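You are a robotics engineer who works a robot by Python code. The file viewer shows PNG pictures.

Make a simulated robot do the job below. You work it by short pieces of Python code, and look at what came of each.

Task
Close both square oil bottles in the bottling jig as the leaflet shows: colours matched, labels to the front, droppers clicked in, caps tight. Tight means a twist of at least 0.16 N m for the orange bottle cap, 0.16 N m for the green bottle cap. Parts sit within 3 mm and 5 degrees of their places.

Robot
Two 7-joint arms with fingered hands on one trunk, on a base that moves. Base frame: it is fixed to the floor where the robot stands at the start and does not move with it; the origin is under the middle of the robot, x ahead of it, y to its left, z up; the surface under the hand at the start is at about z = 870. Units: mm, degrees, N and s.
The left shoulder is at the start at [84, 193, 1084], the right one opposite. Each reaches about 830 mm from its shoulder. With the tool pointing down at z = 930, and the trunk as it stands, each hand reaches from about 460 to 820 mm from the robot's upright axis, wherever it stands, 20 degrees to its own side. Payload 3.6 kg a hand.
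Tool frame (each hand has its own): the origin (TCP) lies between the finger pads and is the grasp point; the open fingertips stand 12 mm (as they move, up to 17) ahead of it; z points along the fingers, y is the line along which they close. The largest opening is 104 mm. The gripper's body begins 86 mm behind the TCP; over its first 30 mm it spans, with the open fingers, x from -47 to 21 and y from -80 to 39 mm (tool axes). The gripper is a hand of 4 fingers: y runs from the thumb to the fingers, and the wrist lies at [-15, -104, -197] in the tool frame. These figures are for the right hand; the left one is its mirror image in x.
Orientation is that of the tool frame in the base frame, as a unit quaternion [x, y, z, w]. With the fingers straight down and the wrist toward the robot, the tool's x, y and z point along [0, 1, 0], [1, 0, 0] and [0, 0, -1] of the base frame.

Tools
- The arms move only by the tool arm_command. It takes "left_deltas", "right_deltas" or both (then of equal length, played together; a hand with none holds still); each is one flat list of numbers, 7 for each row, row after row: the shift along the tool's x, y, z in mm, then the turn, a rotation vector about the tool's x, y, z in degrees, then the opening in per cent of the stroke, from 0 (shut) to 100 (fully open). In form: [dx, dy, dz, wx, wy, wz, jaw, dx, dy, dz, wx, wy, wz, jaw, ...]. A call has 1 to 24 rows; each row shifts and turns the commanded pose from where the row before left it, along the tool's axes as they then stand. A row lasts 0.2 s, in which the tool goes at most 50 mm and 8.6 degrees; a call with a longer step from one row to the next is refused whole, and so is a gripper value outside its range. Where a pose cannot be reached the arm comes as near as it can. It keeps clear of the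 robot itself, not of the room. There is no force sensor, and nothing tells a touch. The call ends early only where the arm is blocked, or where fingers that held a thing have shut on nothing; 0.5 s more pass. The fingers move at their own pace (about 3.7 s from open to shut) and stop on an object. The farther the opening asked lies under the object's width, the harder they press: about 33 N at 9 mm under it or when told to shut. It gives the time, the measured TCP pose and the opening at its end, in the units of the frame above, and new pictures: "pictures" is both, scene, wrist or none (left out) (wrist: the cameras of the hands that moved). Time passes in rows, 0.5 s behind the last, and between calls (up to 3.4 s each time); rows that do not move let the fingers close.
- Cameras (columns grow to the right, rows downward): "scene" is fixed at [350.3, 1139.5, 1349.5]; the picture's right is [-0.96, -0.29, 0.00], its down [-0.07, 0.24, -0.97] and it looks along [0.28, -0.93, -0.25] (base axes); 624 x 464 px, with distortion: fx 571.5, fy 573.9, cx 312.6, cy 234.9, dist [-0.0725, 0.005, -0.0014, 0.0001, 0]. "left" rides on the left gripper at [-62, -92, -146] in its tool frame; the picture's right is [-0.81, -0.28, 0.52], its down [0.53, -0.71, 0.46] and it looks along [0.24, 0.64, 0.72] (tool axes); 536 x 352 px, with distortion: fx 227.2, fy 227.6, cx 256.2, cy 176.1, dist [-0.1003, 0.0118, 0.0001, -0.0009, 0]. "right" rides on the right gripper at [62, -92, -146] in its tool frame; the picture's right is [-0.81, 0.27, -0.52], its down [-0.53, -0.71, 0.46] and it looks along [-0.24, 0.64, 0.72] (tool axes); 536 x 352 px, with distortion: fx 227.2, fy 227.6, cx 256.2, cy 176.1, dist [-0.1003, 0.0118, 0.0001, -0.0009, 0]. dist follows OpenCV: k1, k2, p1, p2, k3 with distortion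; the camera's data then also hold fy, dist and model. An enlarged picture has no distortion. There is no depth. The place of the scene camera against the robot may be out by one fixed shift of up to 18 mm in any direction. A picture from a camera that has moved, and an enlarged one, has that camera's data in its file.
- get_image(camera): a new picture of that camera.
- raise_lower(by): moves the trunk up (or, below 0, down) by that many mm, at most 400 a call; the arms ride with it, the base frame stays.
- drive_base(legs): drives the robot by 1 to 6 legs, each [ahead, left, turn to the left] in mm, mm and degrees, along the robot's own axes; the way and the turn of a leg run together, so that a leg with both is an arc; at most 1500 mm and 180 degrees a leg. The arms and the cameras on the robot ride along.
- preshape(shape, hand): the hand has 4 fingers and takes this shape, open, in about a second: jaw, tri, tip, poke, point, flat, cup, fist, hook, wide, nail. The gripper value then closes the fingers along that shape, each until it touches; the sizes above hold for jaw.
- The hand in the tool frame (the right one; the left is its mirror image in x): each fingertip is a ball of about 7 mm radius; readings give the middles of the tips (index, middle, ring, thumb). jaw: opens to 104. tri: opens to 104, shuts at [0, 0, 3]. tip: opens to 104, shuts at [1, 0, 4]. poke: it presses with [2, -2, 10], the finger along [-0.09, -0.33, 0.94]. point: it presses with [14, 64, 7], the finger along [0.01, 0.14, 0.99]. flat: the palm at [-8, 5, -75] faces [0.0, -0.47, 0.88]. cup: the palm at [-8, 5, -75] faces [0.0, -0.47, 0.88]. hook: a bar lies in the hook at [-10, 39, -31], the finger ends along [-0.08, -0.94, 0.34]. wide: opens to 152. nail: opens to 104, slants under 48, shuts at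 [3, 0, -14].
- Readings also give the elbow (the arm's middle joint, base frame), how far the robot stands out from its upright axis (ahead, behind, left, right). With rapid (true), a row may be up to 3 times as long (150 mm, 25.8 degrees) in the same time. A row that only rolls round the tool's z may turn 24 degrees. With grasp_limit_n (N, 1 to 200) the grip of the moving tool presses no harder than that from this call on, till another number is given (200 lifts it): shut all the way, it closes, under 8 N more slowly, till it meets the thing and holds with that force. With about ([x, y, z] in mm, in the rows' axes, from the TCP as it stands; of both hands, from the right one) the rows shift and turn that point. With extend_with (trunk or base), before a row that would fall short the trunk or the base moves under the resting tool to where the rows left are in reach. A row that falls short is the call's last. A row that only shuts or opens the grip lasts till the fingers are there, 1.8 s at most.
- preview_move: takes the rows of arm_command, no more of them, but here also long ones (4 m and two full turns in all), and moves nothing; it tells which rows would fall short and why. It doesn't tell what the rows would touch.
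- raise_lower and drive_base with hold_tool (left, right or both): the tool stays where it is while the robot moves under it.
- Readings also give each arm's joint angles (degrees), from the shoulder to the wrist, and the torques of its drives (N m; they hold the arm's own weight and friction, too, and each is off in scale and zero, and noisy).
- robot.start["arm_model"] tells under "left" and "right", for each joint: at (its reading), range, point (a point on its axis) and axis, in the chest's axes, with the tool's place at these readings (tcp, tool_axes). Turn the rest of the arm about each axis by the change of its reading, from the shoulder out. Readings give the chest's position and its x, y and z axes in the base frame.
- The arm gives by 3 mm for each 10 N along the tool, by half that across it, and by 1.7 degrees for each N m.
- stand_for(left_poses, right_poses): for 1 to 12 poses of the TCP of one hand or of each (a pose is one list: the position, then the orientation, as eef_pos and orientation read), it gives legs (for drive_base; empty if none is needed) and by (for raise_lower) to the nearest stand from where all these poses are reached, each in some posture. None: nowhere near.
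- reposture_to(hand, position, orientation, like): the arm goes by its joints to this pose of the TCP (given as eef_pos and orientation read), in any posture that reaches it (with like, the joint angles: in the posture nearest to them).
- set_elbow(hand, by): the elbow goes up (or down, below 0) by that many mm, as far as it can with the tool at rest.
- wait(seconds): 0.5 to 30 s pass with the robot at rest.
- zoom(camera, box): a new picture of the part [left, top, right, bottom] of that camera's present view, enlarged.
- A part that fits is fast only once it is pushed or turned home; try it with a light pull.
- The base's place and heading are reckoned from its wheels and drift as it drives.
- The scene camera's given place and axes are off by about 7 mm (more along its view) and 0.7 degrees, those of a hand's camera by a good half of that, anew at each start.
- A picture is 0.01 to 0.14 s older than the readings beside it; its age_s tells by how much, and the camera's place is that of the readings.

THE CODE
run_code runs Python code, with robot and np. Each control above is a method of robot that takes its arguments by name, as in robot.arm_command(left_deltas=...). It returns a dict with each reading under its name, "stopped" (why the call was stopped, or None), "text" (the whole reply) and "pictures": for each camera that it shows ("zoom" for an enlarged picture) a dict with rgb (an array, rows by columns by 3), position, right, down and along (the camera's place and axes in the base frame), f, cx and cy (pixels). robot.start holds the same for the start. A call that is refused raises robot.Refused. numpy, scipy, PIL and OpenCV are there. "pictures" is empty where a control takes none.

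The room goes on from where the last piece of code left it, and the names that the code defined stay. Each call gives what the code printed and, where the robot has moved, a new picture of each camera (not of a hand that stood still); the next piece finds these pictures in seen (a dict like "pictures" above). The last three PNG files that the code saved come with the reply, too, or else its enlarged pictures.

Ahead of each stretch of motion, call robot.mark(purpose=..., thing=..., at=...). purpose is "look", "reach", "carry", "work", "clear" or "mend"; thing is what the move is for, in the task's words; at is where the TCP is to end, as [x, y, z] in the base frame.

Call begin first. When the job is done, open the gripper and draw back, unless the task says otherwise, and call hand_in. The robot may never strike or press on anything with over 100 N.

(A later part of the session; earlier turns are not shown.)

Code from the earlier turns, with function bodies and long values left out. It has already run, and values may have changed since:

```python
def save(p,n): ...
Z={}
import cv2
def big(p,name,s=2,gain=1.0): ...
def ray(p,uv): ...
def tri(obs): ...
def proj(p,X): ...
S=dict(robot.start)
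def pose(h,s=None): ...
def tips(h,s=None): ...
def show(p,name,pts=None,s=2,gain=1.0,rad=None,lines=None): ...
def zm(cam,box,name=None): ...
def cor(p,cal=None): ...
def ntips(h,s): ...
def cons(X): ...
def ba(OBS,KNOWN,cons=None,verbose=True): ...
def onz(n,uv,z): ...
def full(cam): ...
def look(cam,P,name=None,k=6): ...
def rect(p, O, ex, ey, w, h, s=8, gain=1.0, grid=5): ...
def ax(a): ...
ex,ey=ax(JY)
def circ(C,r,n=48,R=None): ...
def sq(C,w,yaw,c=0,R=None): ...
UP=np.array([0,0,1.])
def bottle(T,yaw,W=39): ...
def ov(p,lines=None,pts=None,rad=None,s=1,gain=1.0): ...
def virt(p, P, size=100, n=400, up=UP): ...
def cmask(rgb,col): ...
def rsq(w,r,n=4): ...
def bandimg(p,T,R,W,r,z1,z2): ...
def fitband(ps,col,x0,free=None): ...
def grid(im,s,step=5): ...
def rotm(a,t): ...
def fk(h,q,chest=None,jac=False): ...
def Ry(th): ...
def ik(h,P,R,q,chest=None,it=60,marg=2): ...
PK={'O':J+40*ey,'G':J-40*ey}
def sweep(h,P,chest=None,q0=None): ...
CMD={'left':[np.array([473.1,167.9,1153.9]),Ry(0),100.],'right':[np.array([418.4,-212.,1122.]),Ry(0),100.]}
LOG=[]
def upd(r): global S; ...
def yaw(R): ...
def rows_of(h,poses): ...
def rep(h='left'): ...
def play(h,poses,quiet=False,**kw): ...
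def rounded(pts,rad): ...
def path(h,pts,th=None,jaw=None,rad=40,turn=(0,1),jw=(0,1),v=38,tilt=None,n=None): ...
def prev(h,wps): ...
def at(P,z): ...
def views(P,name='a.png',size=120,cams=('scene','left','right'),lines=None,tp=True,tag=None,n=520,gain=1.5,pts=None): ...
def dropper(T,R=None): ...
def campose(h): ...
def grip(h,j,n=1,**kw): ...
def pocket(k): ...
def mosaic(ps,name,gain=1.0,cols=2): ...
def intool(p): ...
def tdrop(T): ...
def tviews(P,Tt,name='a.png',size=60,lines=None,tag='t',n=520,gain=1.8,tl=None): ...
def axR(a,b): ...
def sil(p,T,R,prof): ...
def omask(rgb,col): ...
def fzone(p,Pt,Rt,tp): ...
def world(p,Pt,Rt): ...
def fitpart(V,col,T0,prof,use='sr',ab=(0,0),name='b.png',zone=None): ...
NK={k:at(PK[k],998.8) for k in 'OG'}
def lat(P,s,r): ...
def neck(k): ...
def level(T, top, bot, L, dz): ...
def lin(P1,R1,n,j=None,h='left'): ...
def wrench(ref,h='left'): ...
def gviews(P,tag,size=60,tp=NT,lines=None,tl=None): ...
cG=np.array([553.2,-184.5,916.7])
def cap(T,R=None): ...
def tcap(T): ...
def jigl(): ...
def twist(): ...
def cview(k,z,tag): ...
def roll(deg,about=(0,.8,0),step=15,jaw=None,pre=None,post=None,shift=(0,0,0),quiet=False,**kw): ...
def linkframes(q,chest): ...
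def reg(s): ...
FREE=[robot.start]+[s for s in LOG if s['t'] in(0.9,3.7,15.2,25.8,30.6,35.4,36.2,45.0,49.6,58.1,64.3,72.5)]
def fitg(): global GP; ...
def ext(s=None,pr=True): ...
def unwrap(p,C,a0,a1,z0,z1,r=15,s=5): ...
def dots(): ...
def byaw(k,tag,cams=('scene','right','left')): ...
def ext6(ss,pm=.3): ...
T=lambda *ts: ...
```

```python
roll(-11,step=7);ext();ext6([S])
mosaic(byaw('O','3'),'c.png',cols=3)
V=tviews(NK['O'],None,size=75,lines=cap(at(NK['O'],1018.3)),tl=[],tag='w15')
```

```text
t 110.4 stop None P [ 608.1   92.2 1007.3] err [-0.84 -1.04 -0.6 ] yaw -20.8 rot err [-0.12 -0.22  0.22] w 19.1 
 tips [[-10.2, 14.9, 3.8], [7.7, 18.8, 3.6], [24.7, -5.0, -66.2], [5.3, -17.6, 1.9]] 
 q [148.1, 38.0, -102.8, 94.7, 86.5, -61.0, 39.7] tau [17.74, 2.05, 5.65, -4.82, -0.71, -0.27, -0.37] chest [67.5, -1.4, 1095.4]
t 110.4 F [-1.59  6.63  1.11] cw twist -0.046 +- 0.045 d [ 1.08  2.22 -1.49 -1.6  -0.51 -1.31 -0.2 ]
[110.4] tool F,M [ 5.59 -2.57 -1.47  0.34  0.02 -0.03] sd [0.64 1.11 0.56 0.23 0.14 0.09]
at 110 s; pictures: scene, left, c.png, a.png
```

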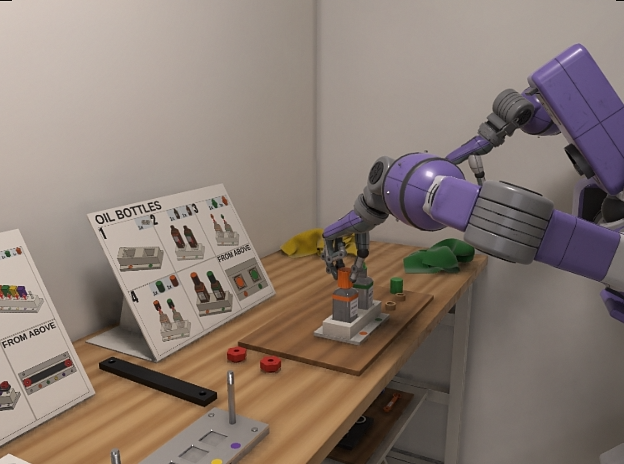

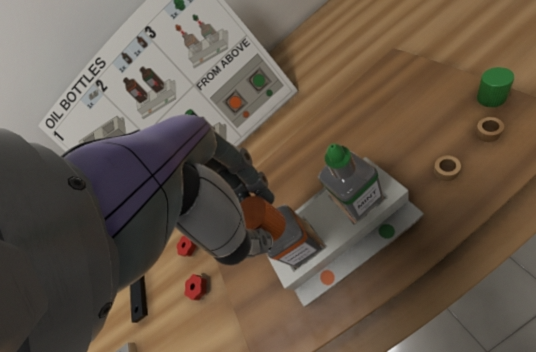

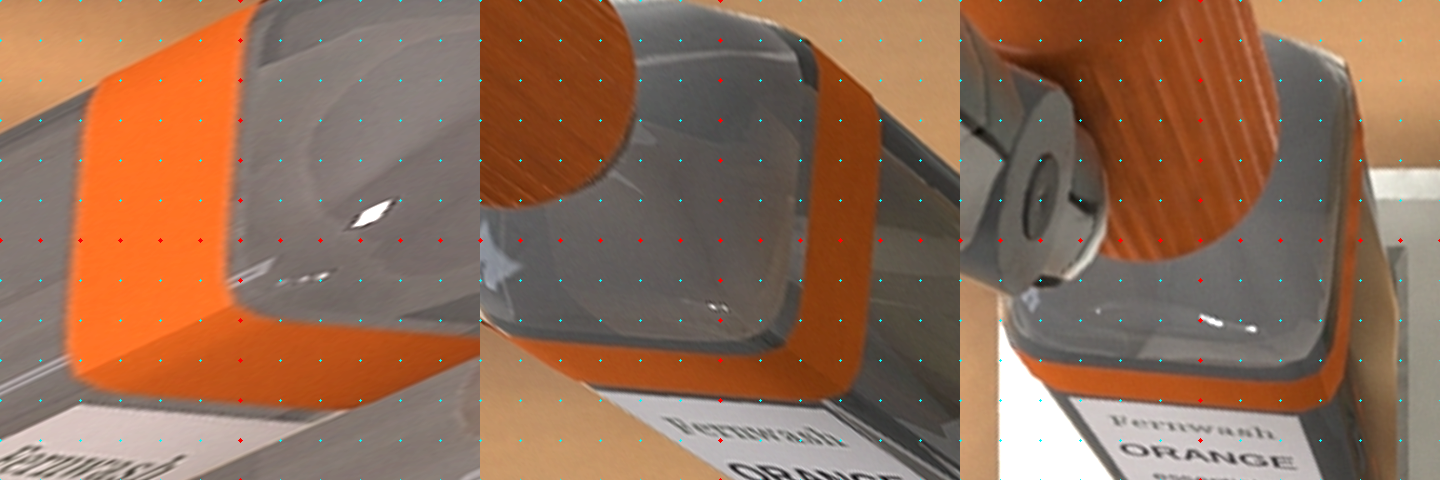

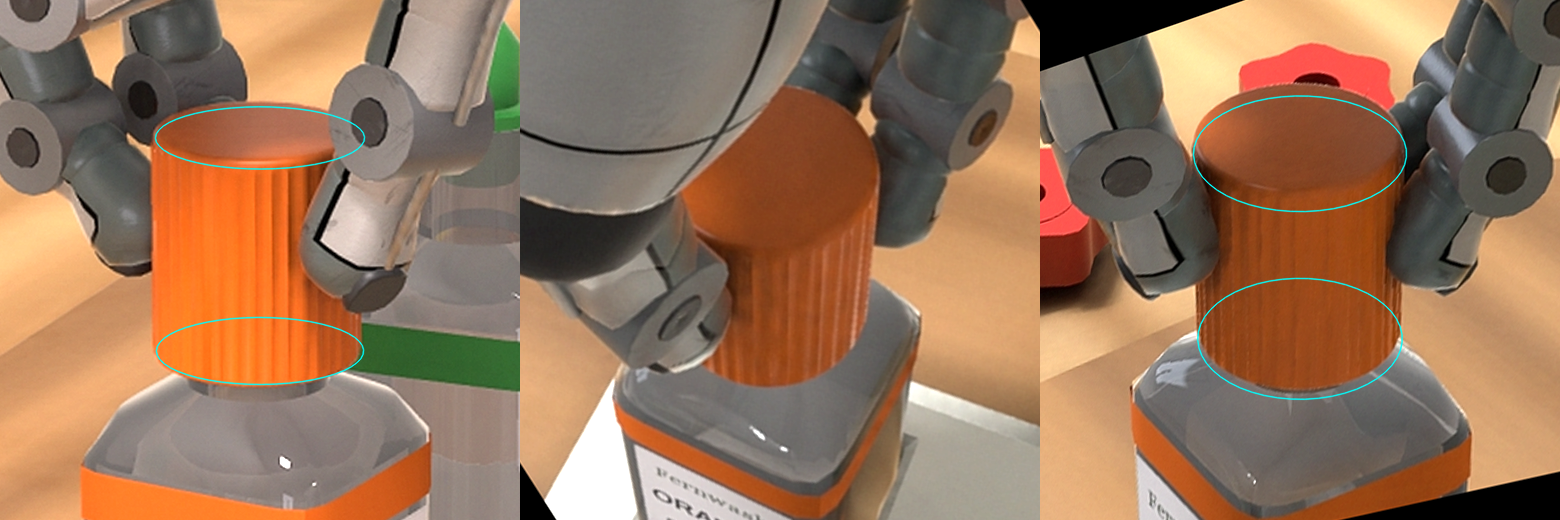

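```python
roll(40,about=(0,7,0),step=9,shift=(0,0,-1));ext();
upd(robot.wait(seconds=.5));ext();ext6(LOG[-2:])
V=cview('O',1018.2,'w16')
mosaic([unwrap(Z['s'+t],NK['O']+lat(NK['O'],o,0),35,175,1016,987) for t,o in(('w12',.3),('w13',.2),('w15',-.5),('w16',0))],'c.png',cols=1)
```

```text
t 112.1 stop None P [ 611.8   96.  1006.6] err [-0.28 -0.85 -0.3 ] yaw -60.6 rot err [-0.16 -0.28  0.43] w 19.2 
 tips [[-10.3, 18.1, 5.4], [9.7, 14.6, 3.0], [24.7, -5.0, -66.2], [-4.9, -17.4, 2.6]] 
 q [137.6, 37.6, -90.6, 78.1, 112.0, -64.8, -21.2] tau [16.59, 0.83, 5.77, -1.49, 0.04, 0.04, -0.39] chest [67.5, -1.0, 1095.2]
t 112.1 F [-2.98  2.97 -2.5 ] cw twist 0.246 +- 0.045 d [-1.94  0.82 -1.24  0.27 -0.08 -1.17 -0.22]
t 112.6 F [-2.39  3.36 -2.66] cw twist 0.209 +- 0.045 d [-1.75  1.54 -1.53  0.32 -0.25 -1.09 -0.22]
[112.1, 112.6] tool F,M [-0.65 -4.31  2.53 -0.04 -0.04  0.25] sd [0.79 0.76 0.42 0.18 0.16 0.1 ]
at 113 s; pictures: scene, left, a.png, b.png, c.png
```

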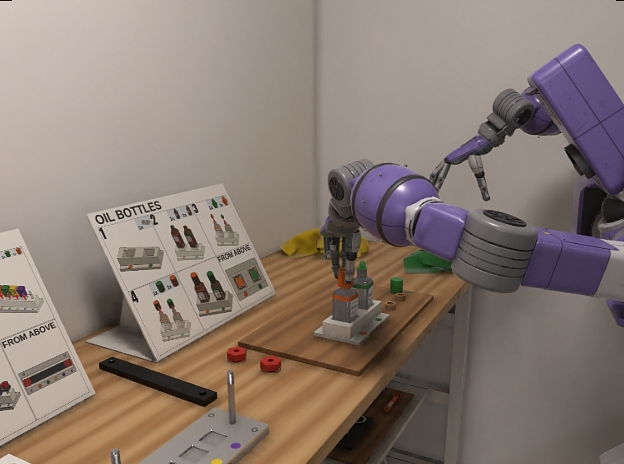

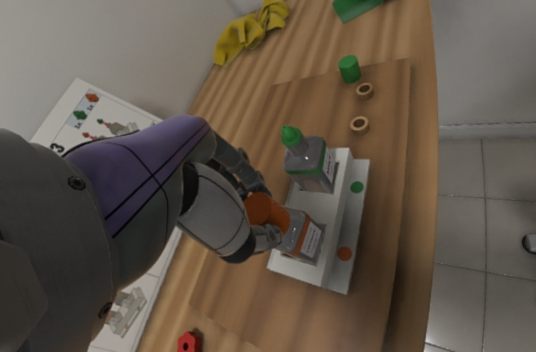

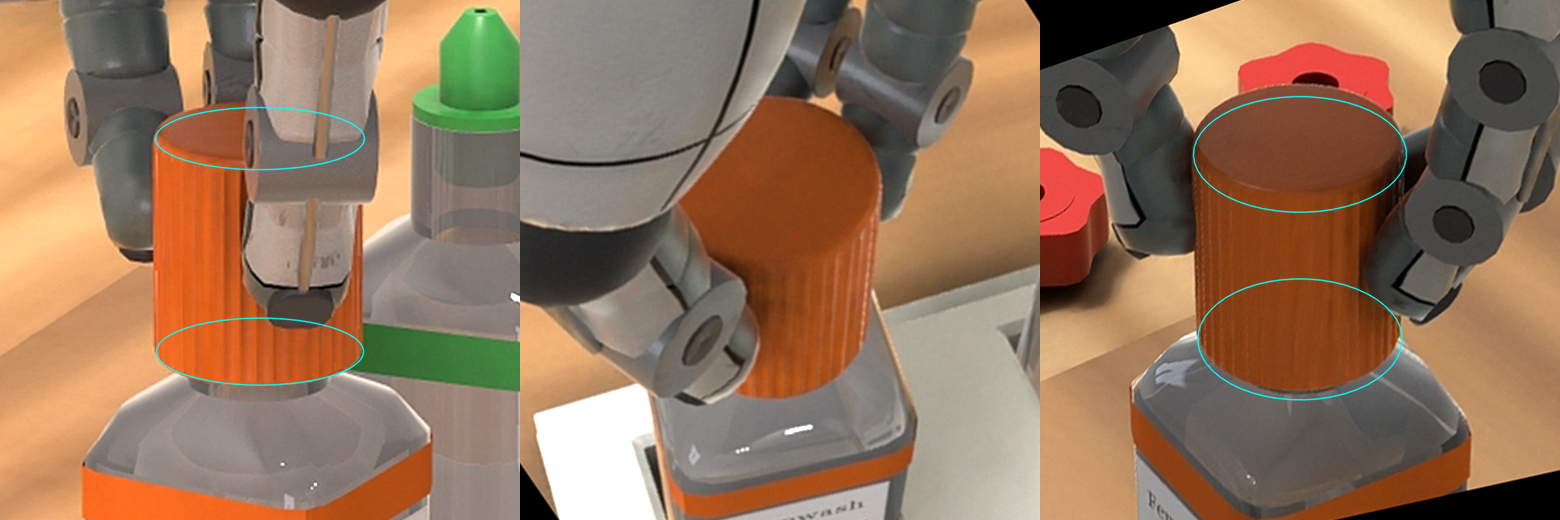

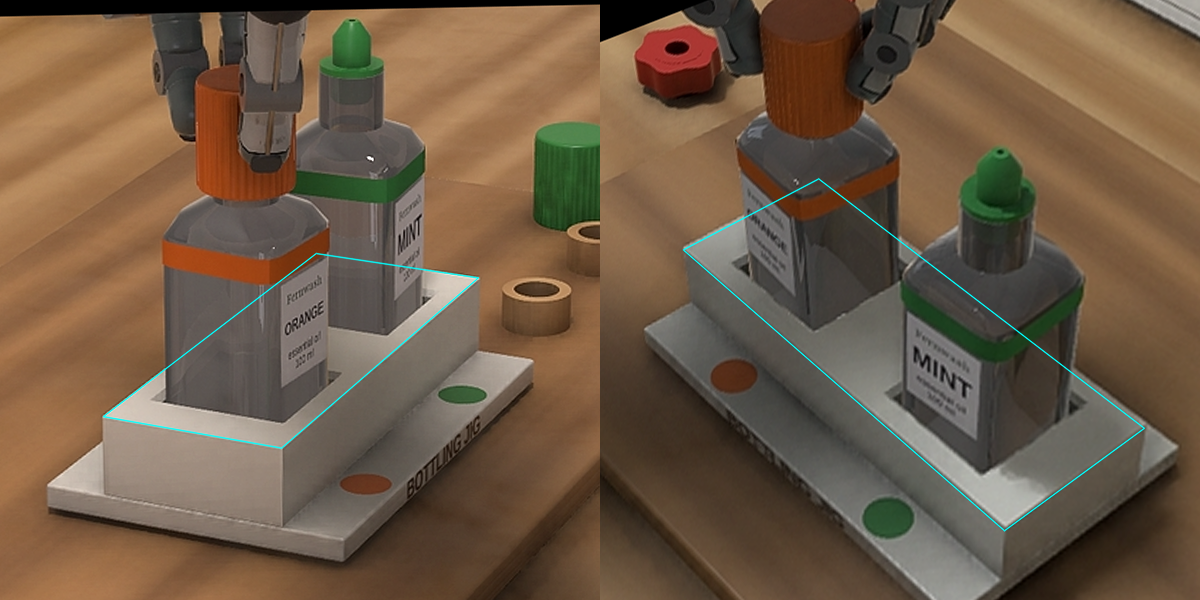

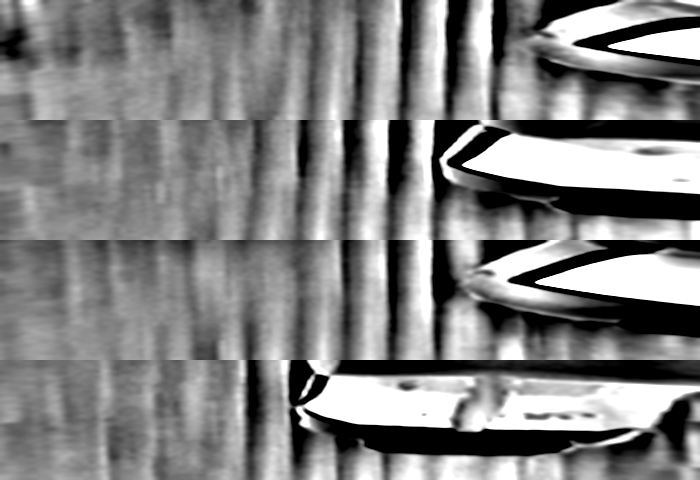

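```python
def unwrap2(p,C,a0,a1,z0,z1,r=15,s=6,sig=20,g=1500):
    p=cor(p);a=np.radians(np.arange(a0,a1,1/s));z=np.linspace(z0,z1,200);A,Zz=np.meshgrid(a,z)
    Y=np.c_[C[0]+r*np.cos(A.ravel()),C[1]+r*np.sin(A.ravel()),Zz.ravel()];uv=proj(p,Y).astype(np.float32)
    im=cv2.remap(p['rgb'],uv[:,0].reshape(A.shape),uv[:,1].reshape(A.shape),cv2.INTER_CUBIC).astype(np.float32).sum(2)
    im=cv2.GaussianBlur(im,(0,0),2.5);im=im/cv2.GaussianBlur(im,(0,0),sig*2)
    return {'rgb':np.repeat(np.clip(128+(im-1)*g,0,255).astype(np.uint8)[...,None],3,2)}
ims=[]
for t,o,dz in(('w111',.3,-1.5),('w12',.3,-1.5),('w13',.2,-1.5),('w14',-.4,-1.3),('w15',-.5,1.6),('w16',-.3,1.6)):
    ims.append(unwrap2(Z['s'+t],NK['O']+lat(NK['O'],o,0),45,165,1017,985))
    ims.append(unwrap2(Z['r'+t],NK['O']+lat(NK['O'],0,0),162,282,1017+dz,985+dz))
mosaic(ims,'c.png',cols=2)
ims=[]
for t in('w110','w111','w12','w13','w14','w15','w16'):
    ims.append(ov(virt(intool(Z['l'+t]),[-5,0,5],50,400,up=-UP),gain=2))
mosaic(ims,'a.png',cols=4)
```

```text
at 113 s; pictures: c.png, a.png
```

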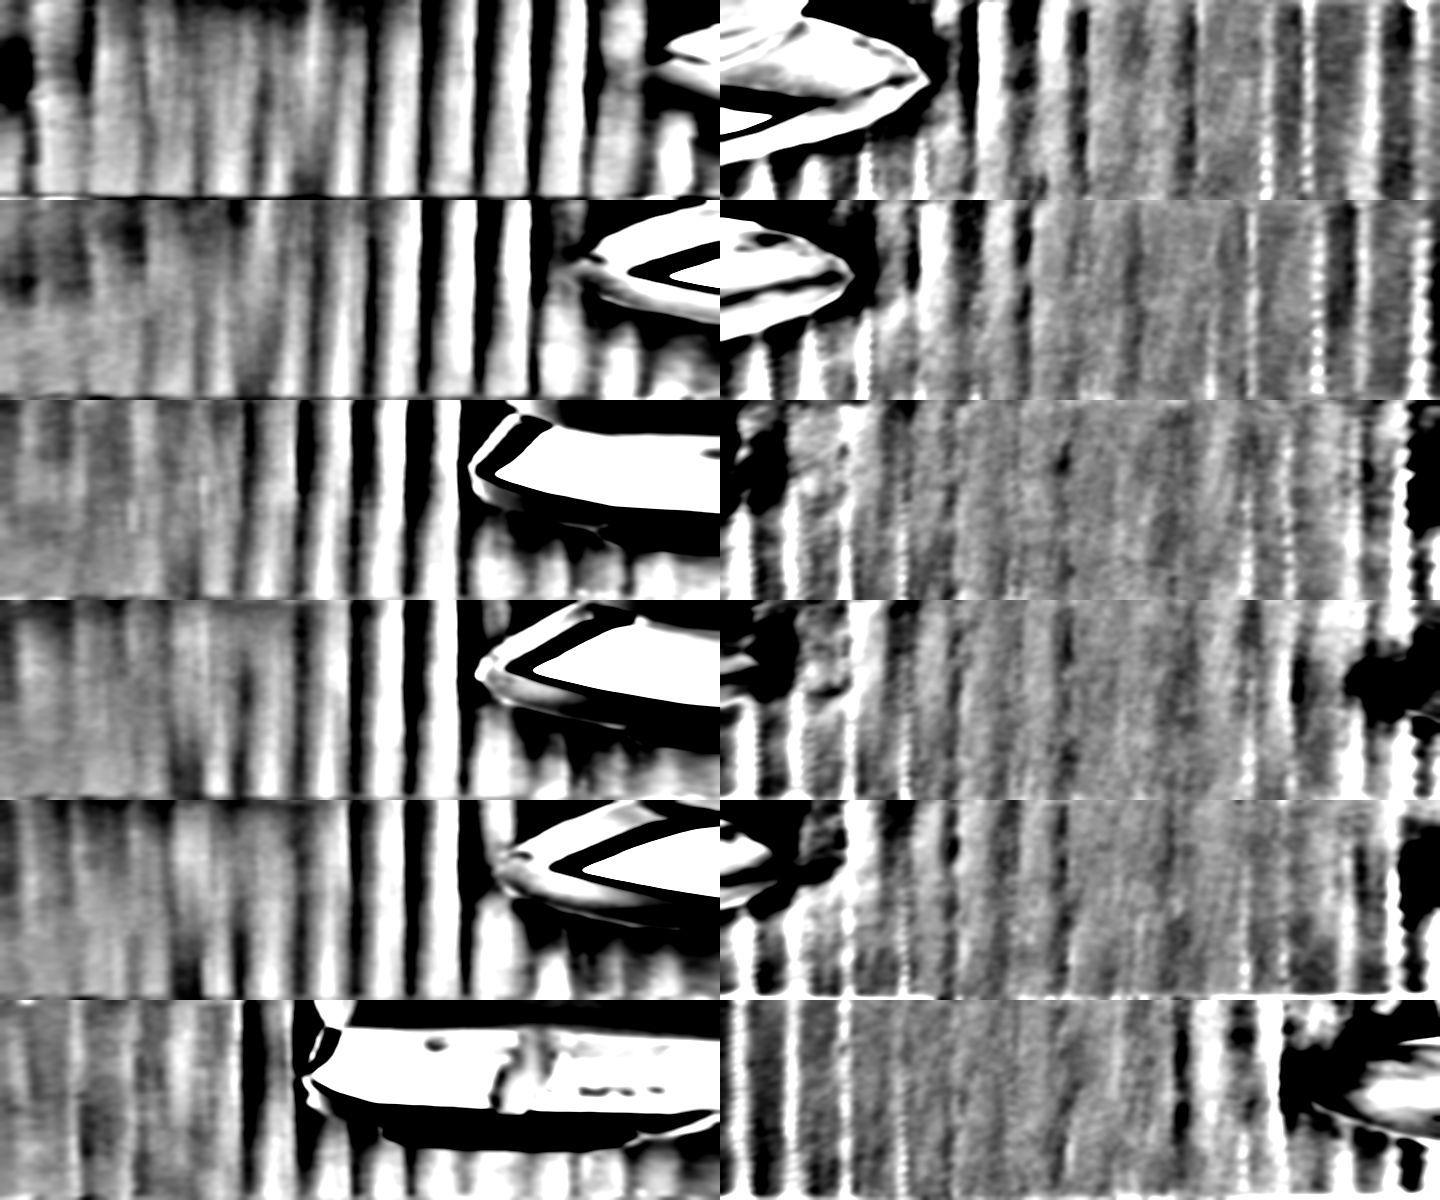

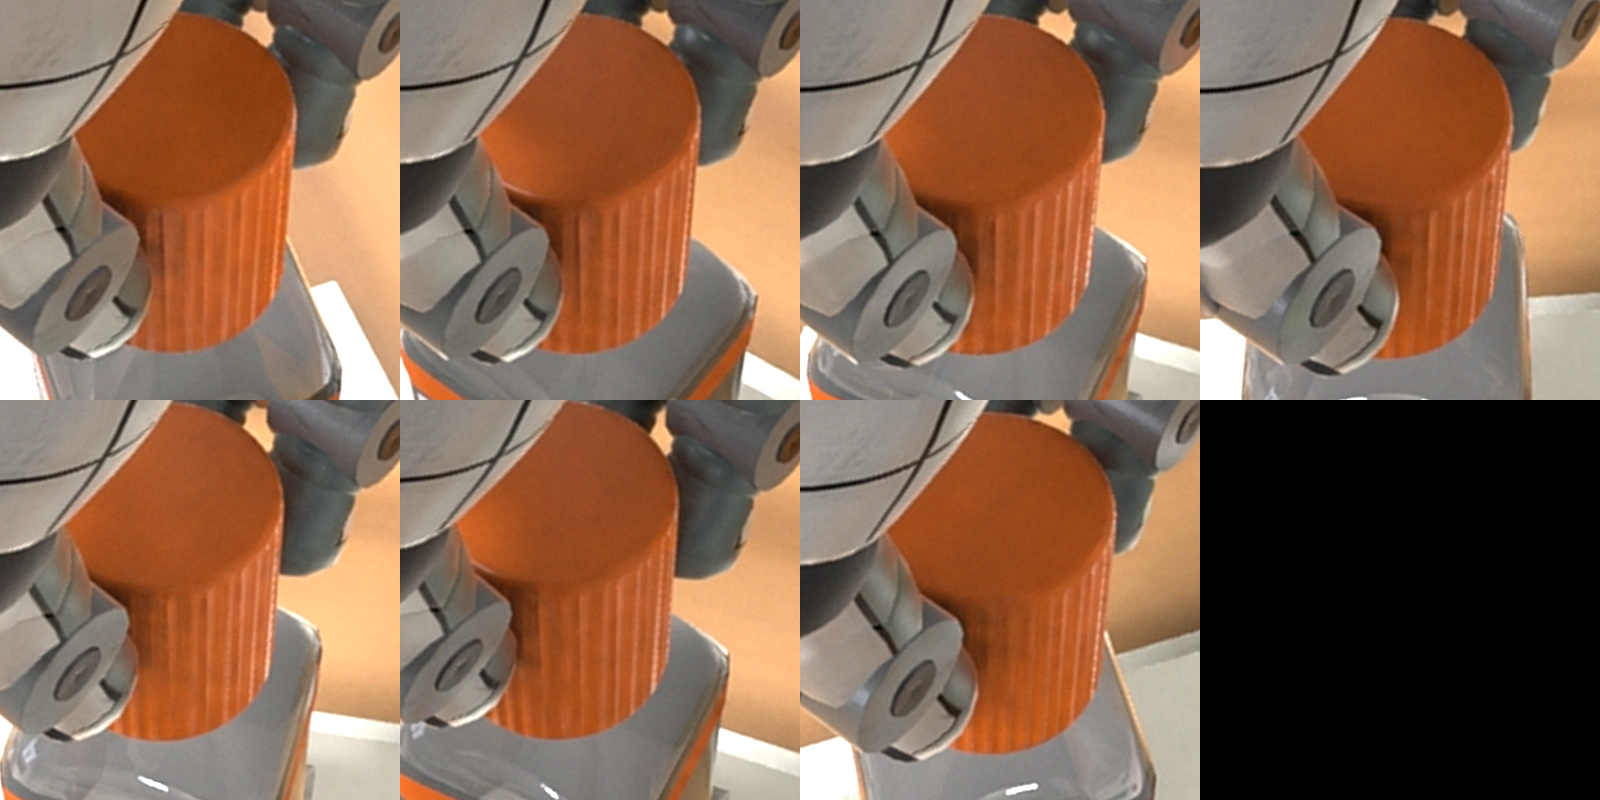

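```python
roll(24,about=(0,2,0),step=8,shift=CMD['left'][1].apply([0,1.0,0]));ext();
upd(robot.wait(seconds=.5));ext();ext6(LOG[-2:]);ext6(T(77.8,88.0,97.5))
V=cview('O',1018.0,'w17')
ims=[]
for t,o,dz in(('w15',-.5,1.6),('w16',-.3,1.6),('w17',-.3,1.6)):
    ims.append(unwrap2(Z['s'+t],NK['O']+lat(NK['O'],o,0),45,165,1017,985))
    ims.append(unwrap2(Z['r'+t],NK['O']+lat(NK['O'],0,0),162,282,1017+dz,985+dz))
mosaic(ims,'c.png',cols=2)
```

```text
t 113.8 stop None P [ 614.1   90.7 1007.7] err [ 0.74 -5.52  0.8 ] yaw -85.1 rot err [-0.34 -0.01 -0.07] w 6.6 
 tips [[-10.8, 6.1, 2.4], [9.2, 10.6, 2.8], [24.7, -5.0, -66.2], [3.9, 4.6, -5.1]] 
 q [133.6, 29.3, -84.7, 60.0, 122.4, -80.3, -52.7] tau [17.56, 6.01, 3.27, -2.12, -0.63, -3.4, -0.26] chest [67.9, -1.3, 1095.1]
t 113.8 F [-12.08  15.27  -1.76] cw twist 0.342 +- 0.044 d [-2.59  5.57 -2.58 -1.28 -1.01 -4.32 -0.09]
t 114.3 F [-11.49  13.96  -3.61] cw twist 0.269 +- 0.043 d [-3.44  5.11 -3.28 -1.3  -1.02 -4.12 -0.05]
[113.8, 114.3] tool F,M [ -6.42 -15.38   1.89   0.09  -0.88   0.78] sd [1.13 0.48 0.45 0.12 0.22 0.13]
[77.8, 88.0, 97.5] tool F,M [-1.53 -1.49  3.12  0.14 -0.23  0.19] sd [0.98 0.44 0.38 0.11 0.19 0.11]
at 114 s; pictures: scene, left, a.png, b.png, c.png
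```

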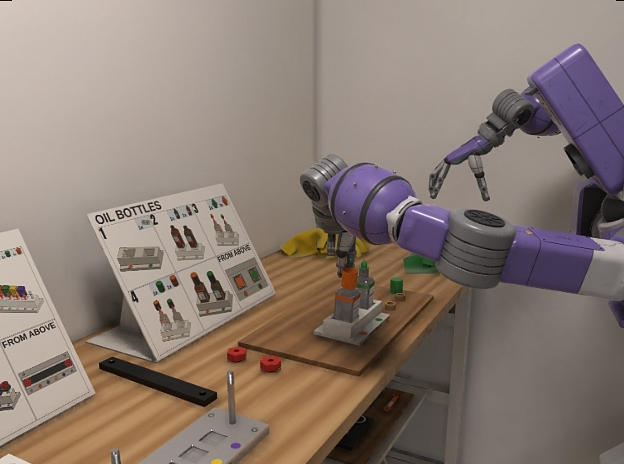

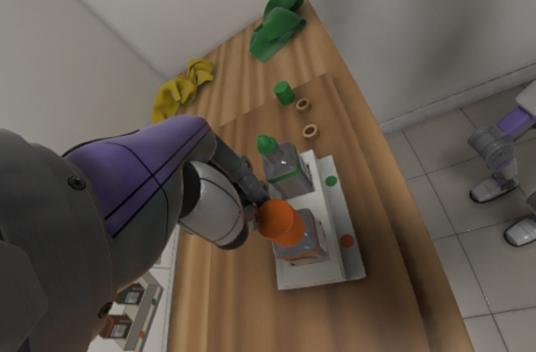

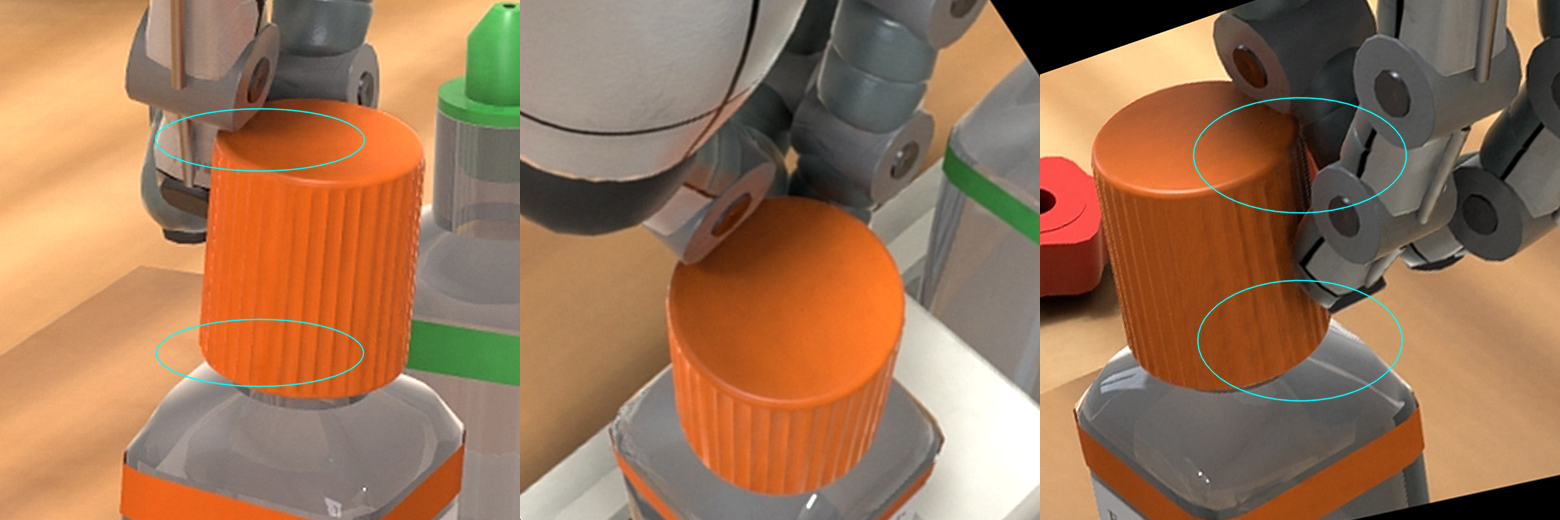

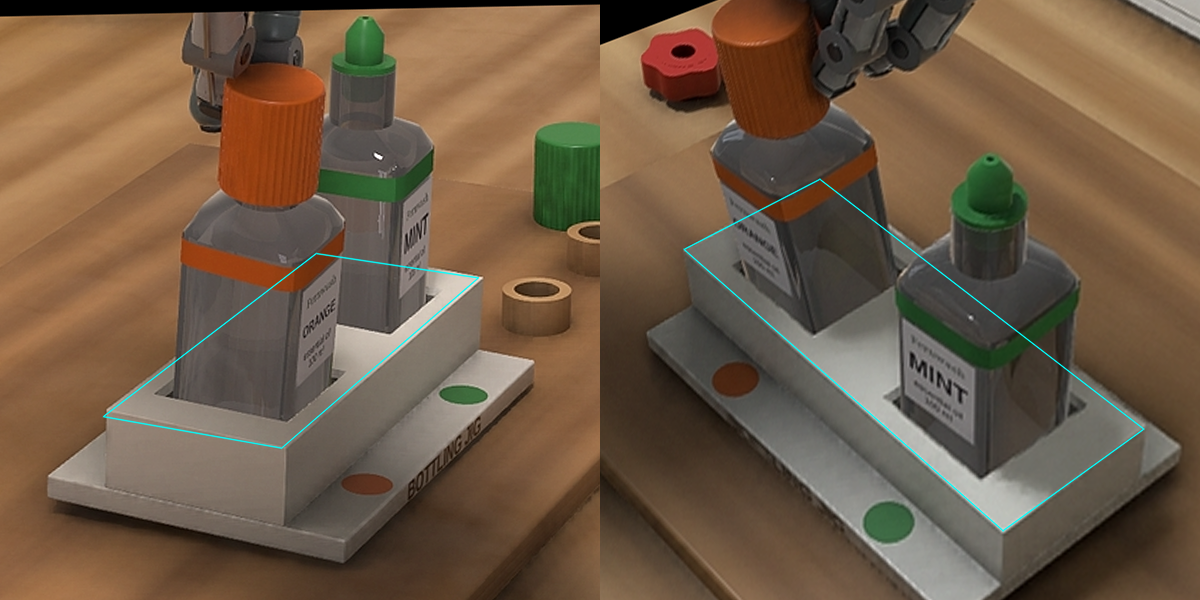

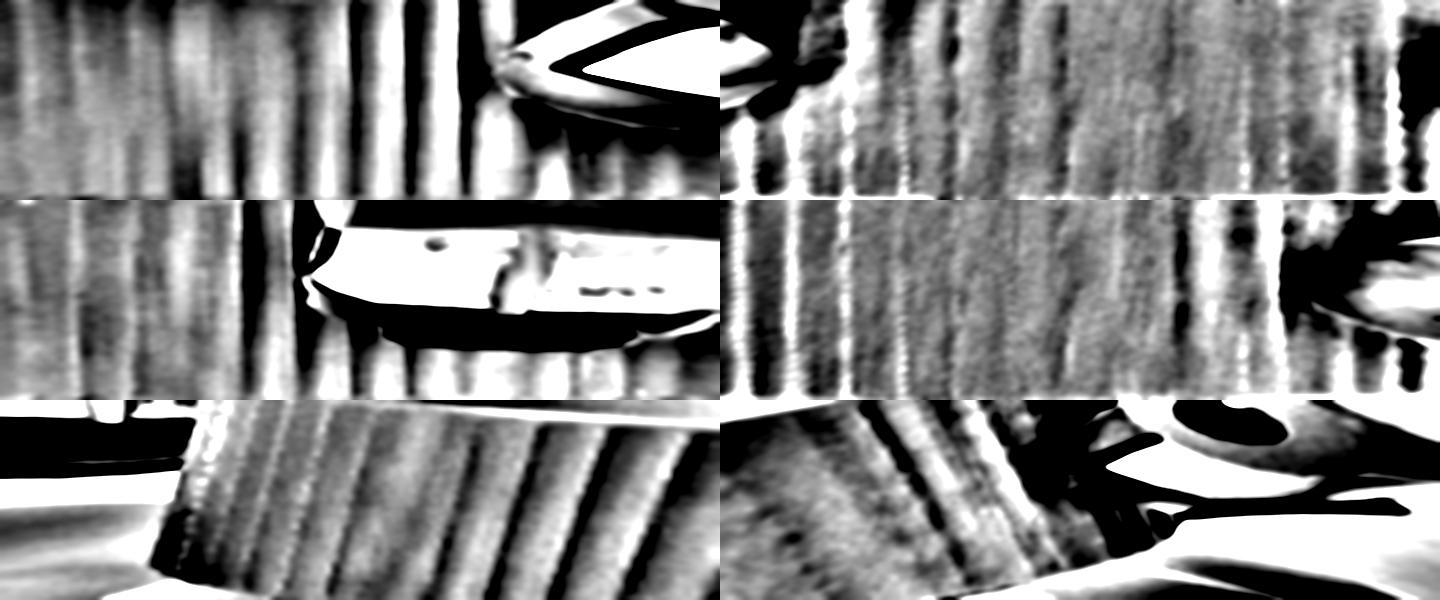

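```python
P,R,j=CMD['left']
robot.mark(purpose='mend',thing='orange bottle cap',at=[625,80,1036])
ps=[(P+np.array(d),R,j) for d in([1.5,-3,0],[4,-7,.3],[6.5,-10.5,.8],[9,-13.5,1.5],[11.5,-16,2.5],[13.5,-18,5],[14,-18.5,12],[13,-17.5,21],[11.5,-16,29])]
play('left',ps);ext()
V=cview('O',1018.0,'w18')
mosaic(byaw('O','4'),'c.png',cols=3)
```

```text
t 116.6 stop None P [ 624.    80.9 1035.3] err [-0.86  0.68 -0.6 ] yaw -85.1 rot err [ 0.1   0.23 -0.07] w 5.5 
 tips [[-9.1, 9.2, 4.3], [8.0, 10.3, 3.0], [24.6, -6.6, -55.7], [-2.3, -13.8, 4.1]] 
 q [135.8, 23.8, -83.1, 51.5, 121.9, -84.7, -53.5] tau [20.93, 0.04, 5.51, -0.92, 0.36, 0.65, -0.19] chest [67.4, -0.2, 1095.9]
t 116.6 F [-0.63  0.84  0.58] cw twist 0.049 +- 0.043 d [ 0.24 -0.45  0.42 -0.23 -0.05 -0.25 -0.02]
at 117 s; pictures: scene, left, a.png, b.png, c.png
```

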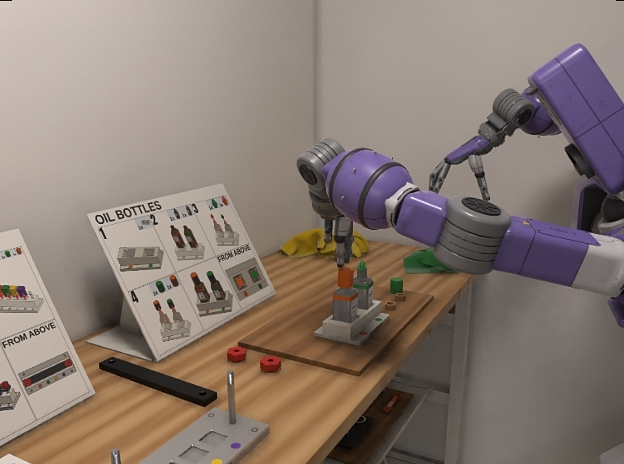

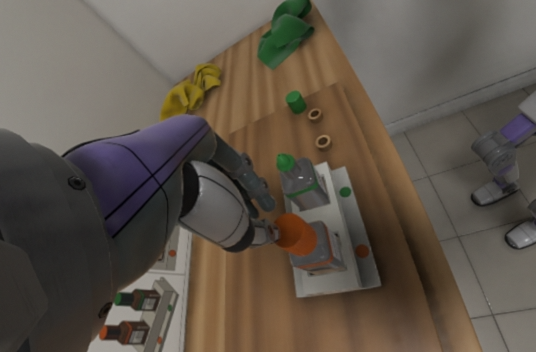

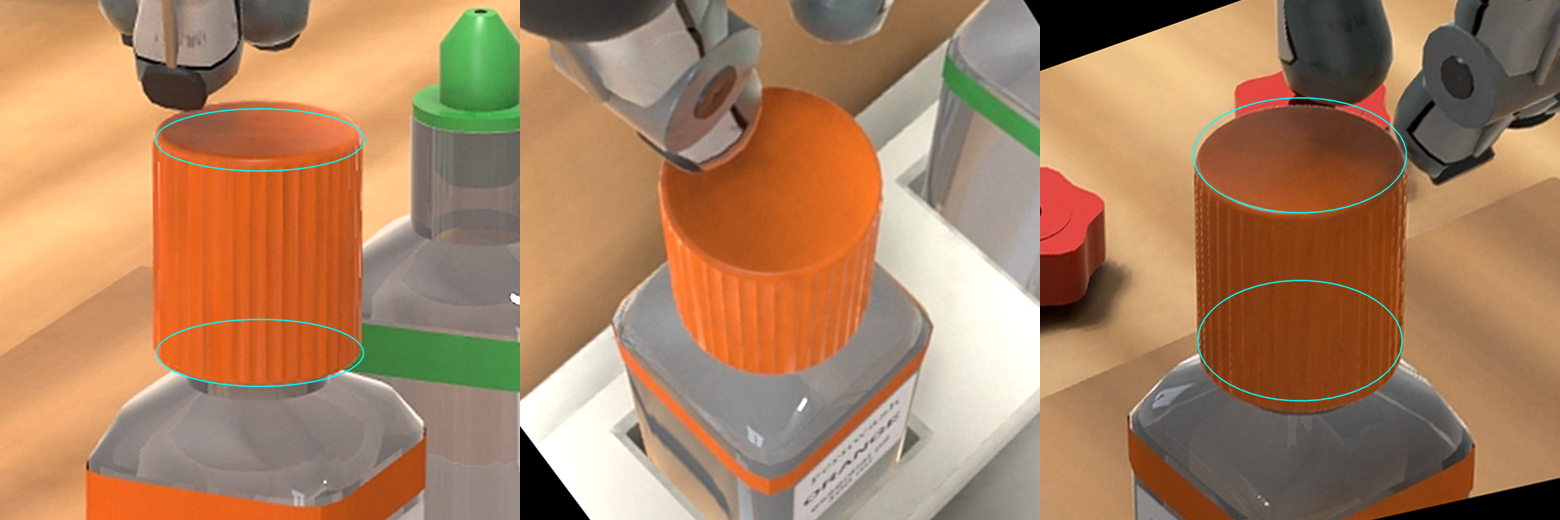

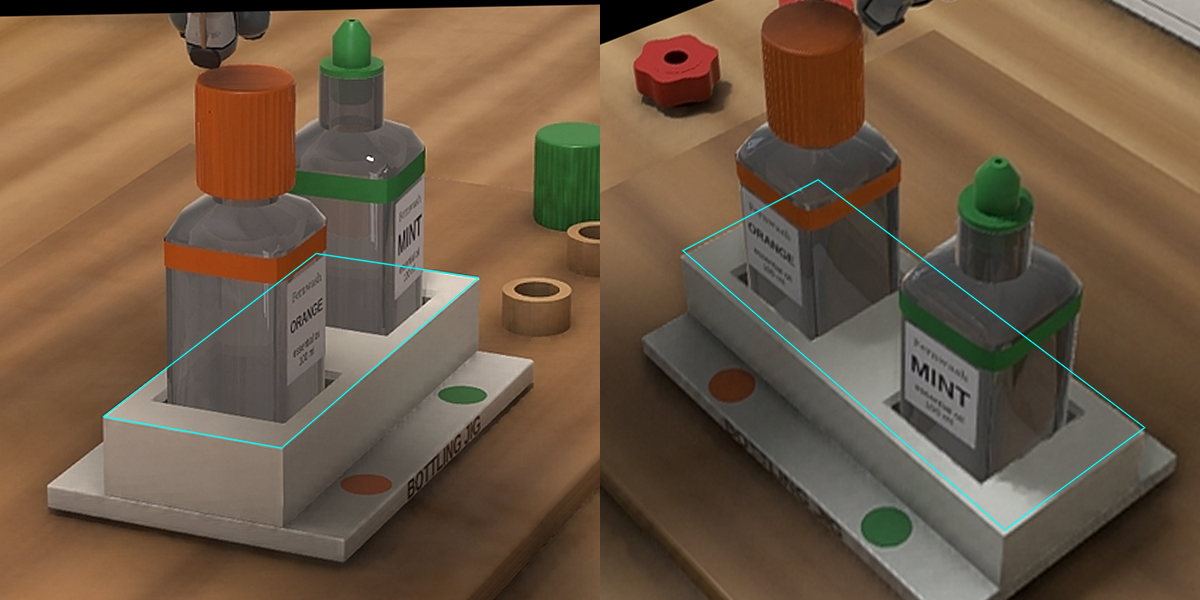

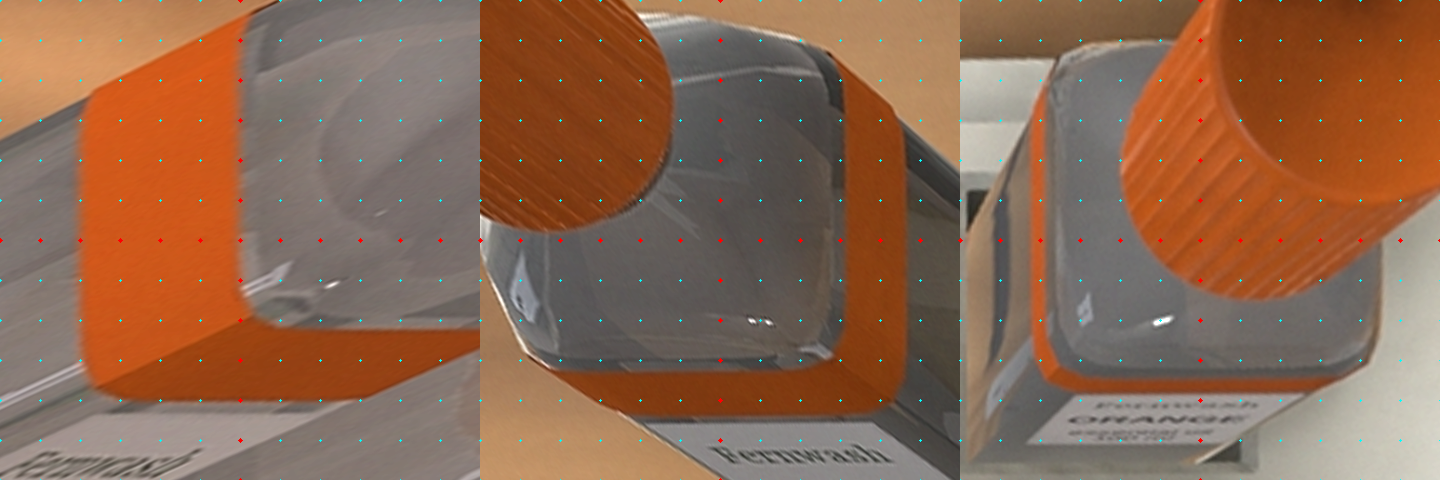

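```python
ims=[]
for t,o,o2,dz in(('w12',.3,0,-1.5),('w15',-.5,0,1.6),('w16',-.3,0,1.6),('w18',-.35,.2,-1.8)):
    ims.append(unwrap2(Z['s'+t],NK['O']+lat(NK['O'],o,0),40,170,1017,985))
    ims.append(unwrap2(Z['r'+t],NK['O']+lat(NK['O'],0,o2),157,287,1017+dz,985+dz))
mosaic(ims,'c.png',cols=2)
def xc(a,b):
    a=a['rgb'][10:190,:,0].astype(float);b=b['rgb'][10:190,:,0].astype(float);out=[]
    f=lambda m:(m-m.mean(0));ok=lambda m:((m<5)|(m>250)).mean(0)<.15
    oa,ob=ok(a),ok(b);a,b=f(a),f(b);a-=cv2.GaussianBlur(a,(0,0),14);b-=cv2.GaussianBlur(b,(0,0),14)
    for s in range(-120,300):
        i=np.arange(max(0,s),min(a.shape[1],a.shape[1]+s));m=oa[i]&ob[i-s];x,y=a[:,i[m]],b[:,i[m]-s]
        out.append(((x*y).sum()/np.sqrt((x*x).sum()*(y*y).sum()+1e-9)*min(1,m.sum()/150),s/6))
    out.sort(reverse=True);res=[]
    for c,s in out:
        if all(abs(s-r[1])>3 for r in res):res.append((round(c,2),round(s,1)))
        if len(res)==3:break
    return res
for i,k in((0,1),(1,2),(2,3),(1,3)):print(i,k,xc(ims[2*i],ims[2*k]),xc(ims[2*i+1],ims[2*k+1]))
```

```text
0 1 [(np.float64(0.57), 11.3), (np.float64(0.47), 3.0), (np.float64(0.46), 20.3)] [(np.float64(0.32), 12.0), (np.float64(0.13), -6.8), (np.float64(0.1), 2.3)]
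1 2 [(np.float64(0.35), -0.2), (np.float64(0.32), -9.3), (np.float64(0.31), 9.7)] [(np.float64(0.27), 0.5), (np.float64(0.16), 44.7), (np.float64(0.13), 34.8)]
2 3 [(np.float64(0.34), 20.3), (np.float64(0.28), -14.7), (np.float64(0.28), -5.8)] [(np.float64(0.22), -5.7), (np.float64(0.1), 18.2), (np.float64(0.09), 32.8)]
1 3 [(np.float64(0.41), 21.0), (np.float64(0.39), -14.8), (np.float64(0.35), -5.7)] [(np.float64(0.12), 32.2), (np.float64(0.1), 39.2), (np.float64(0.1), 23.0)]
at 117 s; pictures: c.png
```

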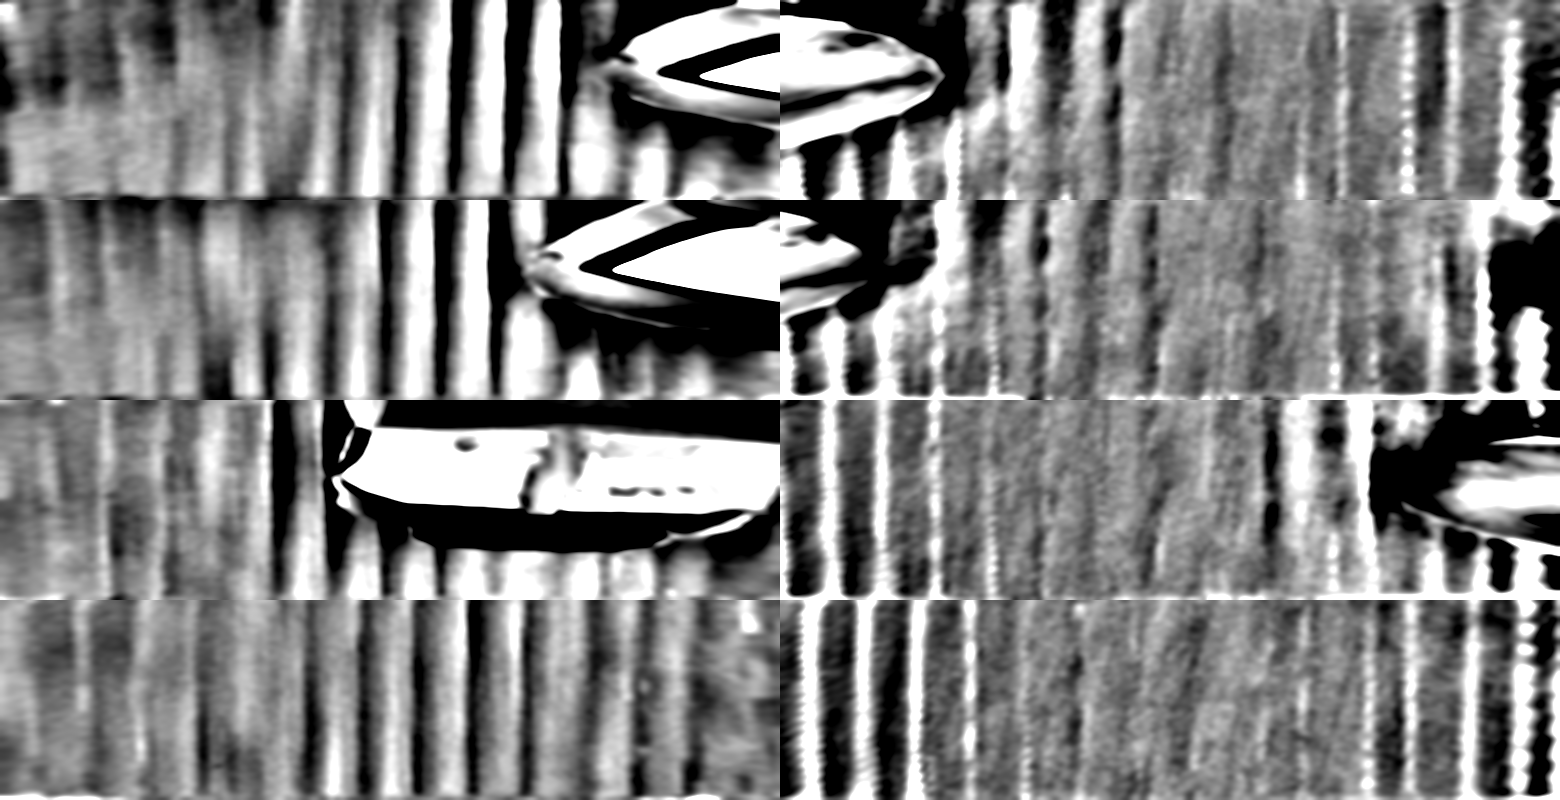

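```python
FREE.append(dict(S));fitg()
th=-70
g=at(cG,910)-1.0*ax(th)[0]+[.6,-1.2,0]
robot.mark(purpose='reach',thing='green bottle cap',at=list(g))
ps=path('left',[[612,30,1056],at(g,1040),g],th=th,jaw=42,rad=[30,80],turn=(.1,.6),jw=(0,.5),v=30);print(len(ps))
play('left',ps)
NT3=np.array([[-8.4,29,3.7],[8.6,29,3.7],[.6,-29.7,3.1]])
V=gviews(cG-12*UP,'g10',size=85,tp=NT3,lines=cap(cG),tl=tcap([0,1.0,-7.5]))
ims=[]
for k in 'G':
    for c in('scene','right'):
        p=look(c,NK[k],c[0]+'nk'+k,8);ims.append(ov(virt(p,NK[k]+3*UP,40,400),[circ(NK[k],10.45),circ(NK[k]+16.2*UP,2.3)],gain=1.7))
mosaic(ims,'b.png',cols=4)
```

```text
res [0.27 0.43 0.24 0.27 0.03 0.09 0.03]
15
t 120.0 stop None P [ 555.1 -184.9  907.3] err [ 1.64 -0.14 -2.7 ] yaw -70.0 rot err [-0.19 -0.27  0.04] w 42.0 
 tips [[-8.9, 28.9, 3.2], [8.0, 29.2, 4.2], [24.6, -6.6, -55.7], [0.1, -28.6, 3.3]] 
 q [133.2, 1.3, -100.7, 70.0, 105.0, -46.6, -4.0] tau [18.99, 2.93, 6.33, -2.22, 0.04, 1.24, -0.14] chest [67.6, -0.1, 1095.8]
at 120 s; pictures: scene, left, a.png, b.png
```

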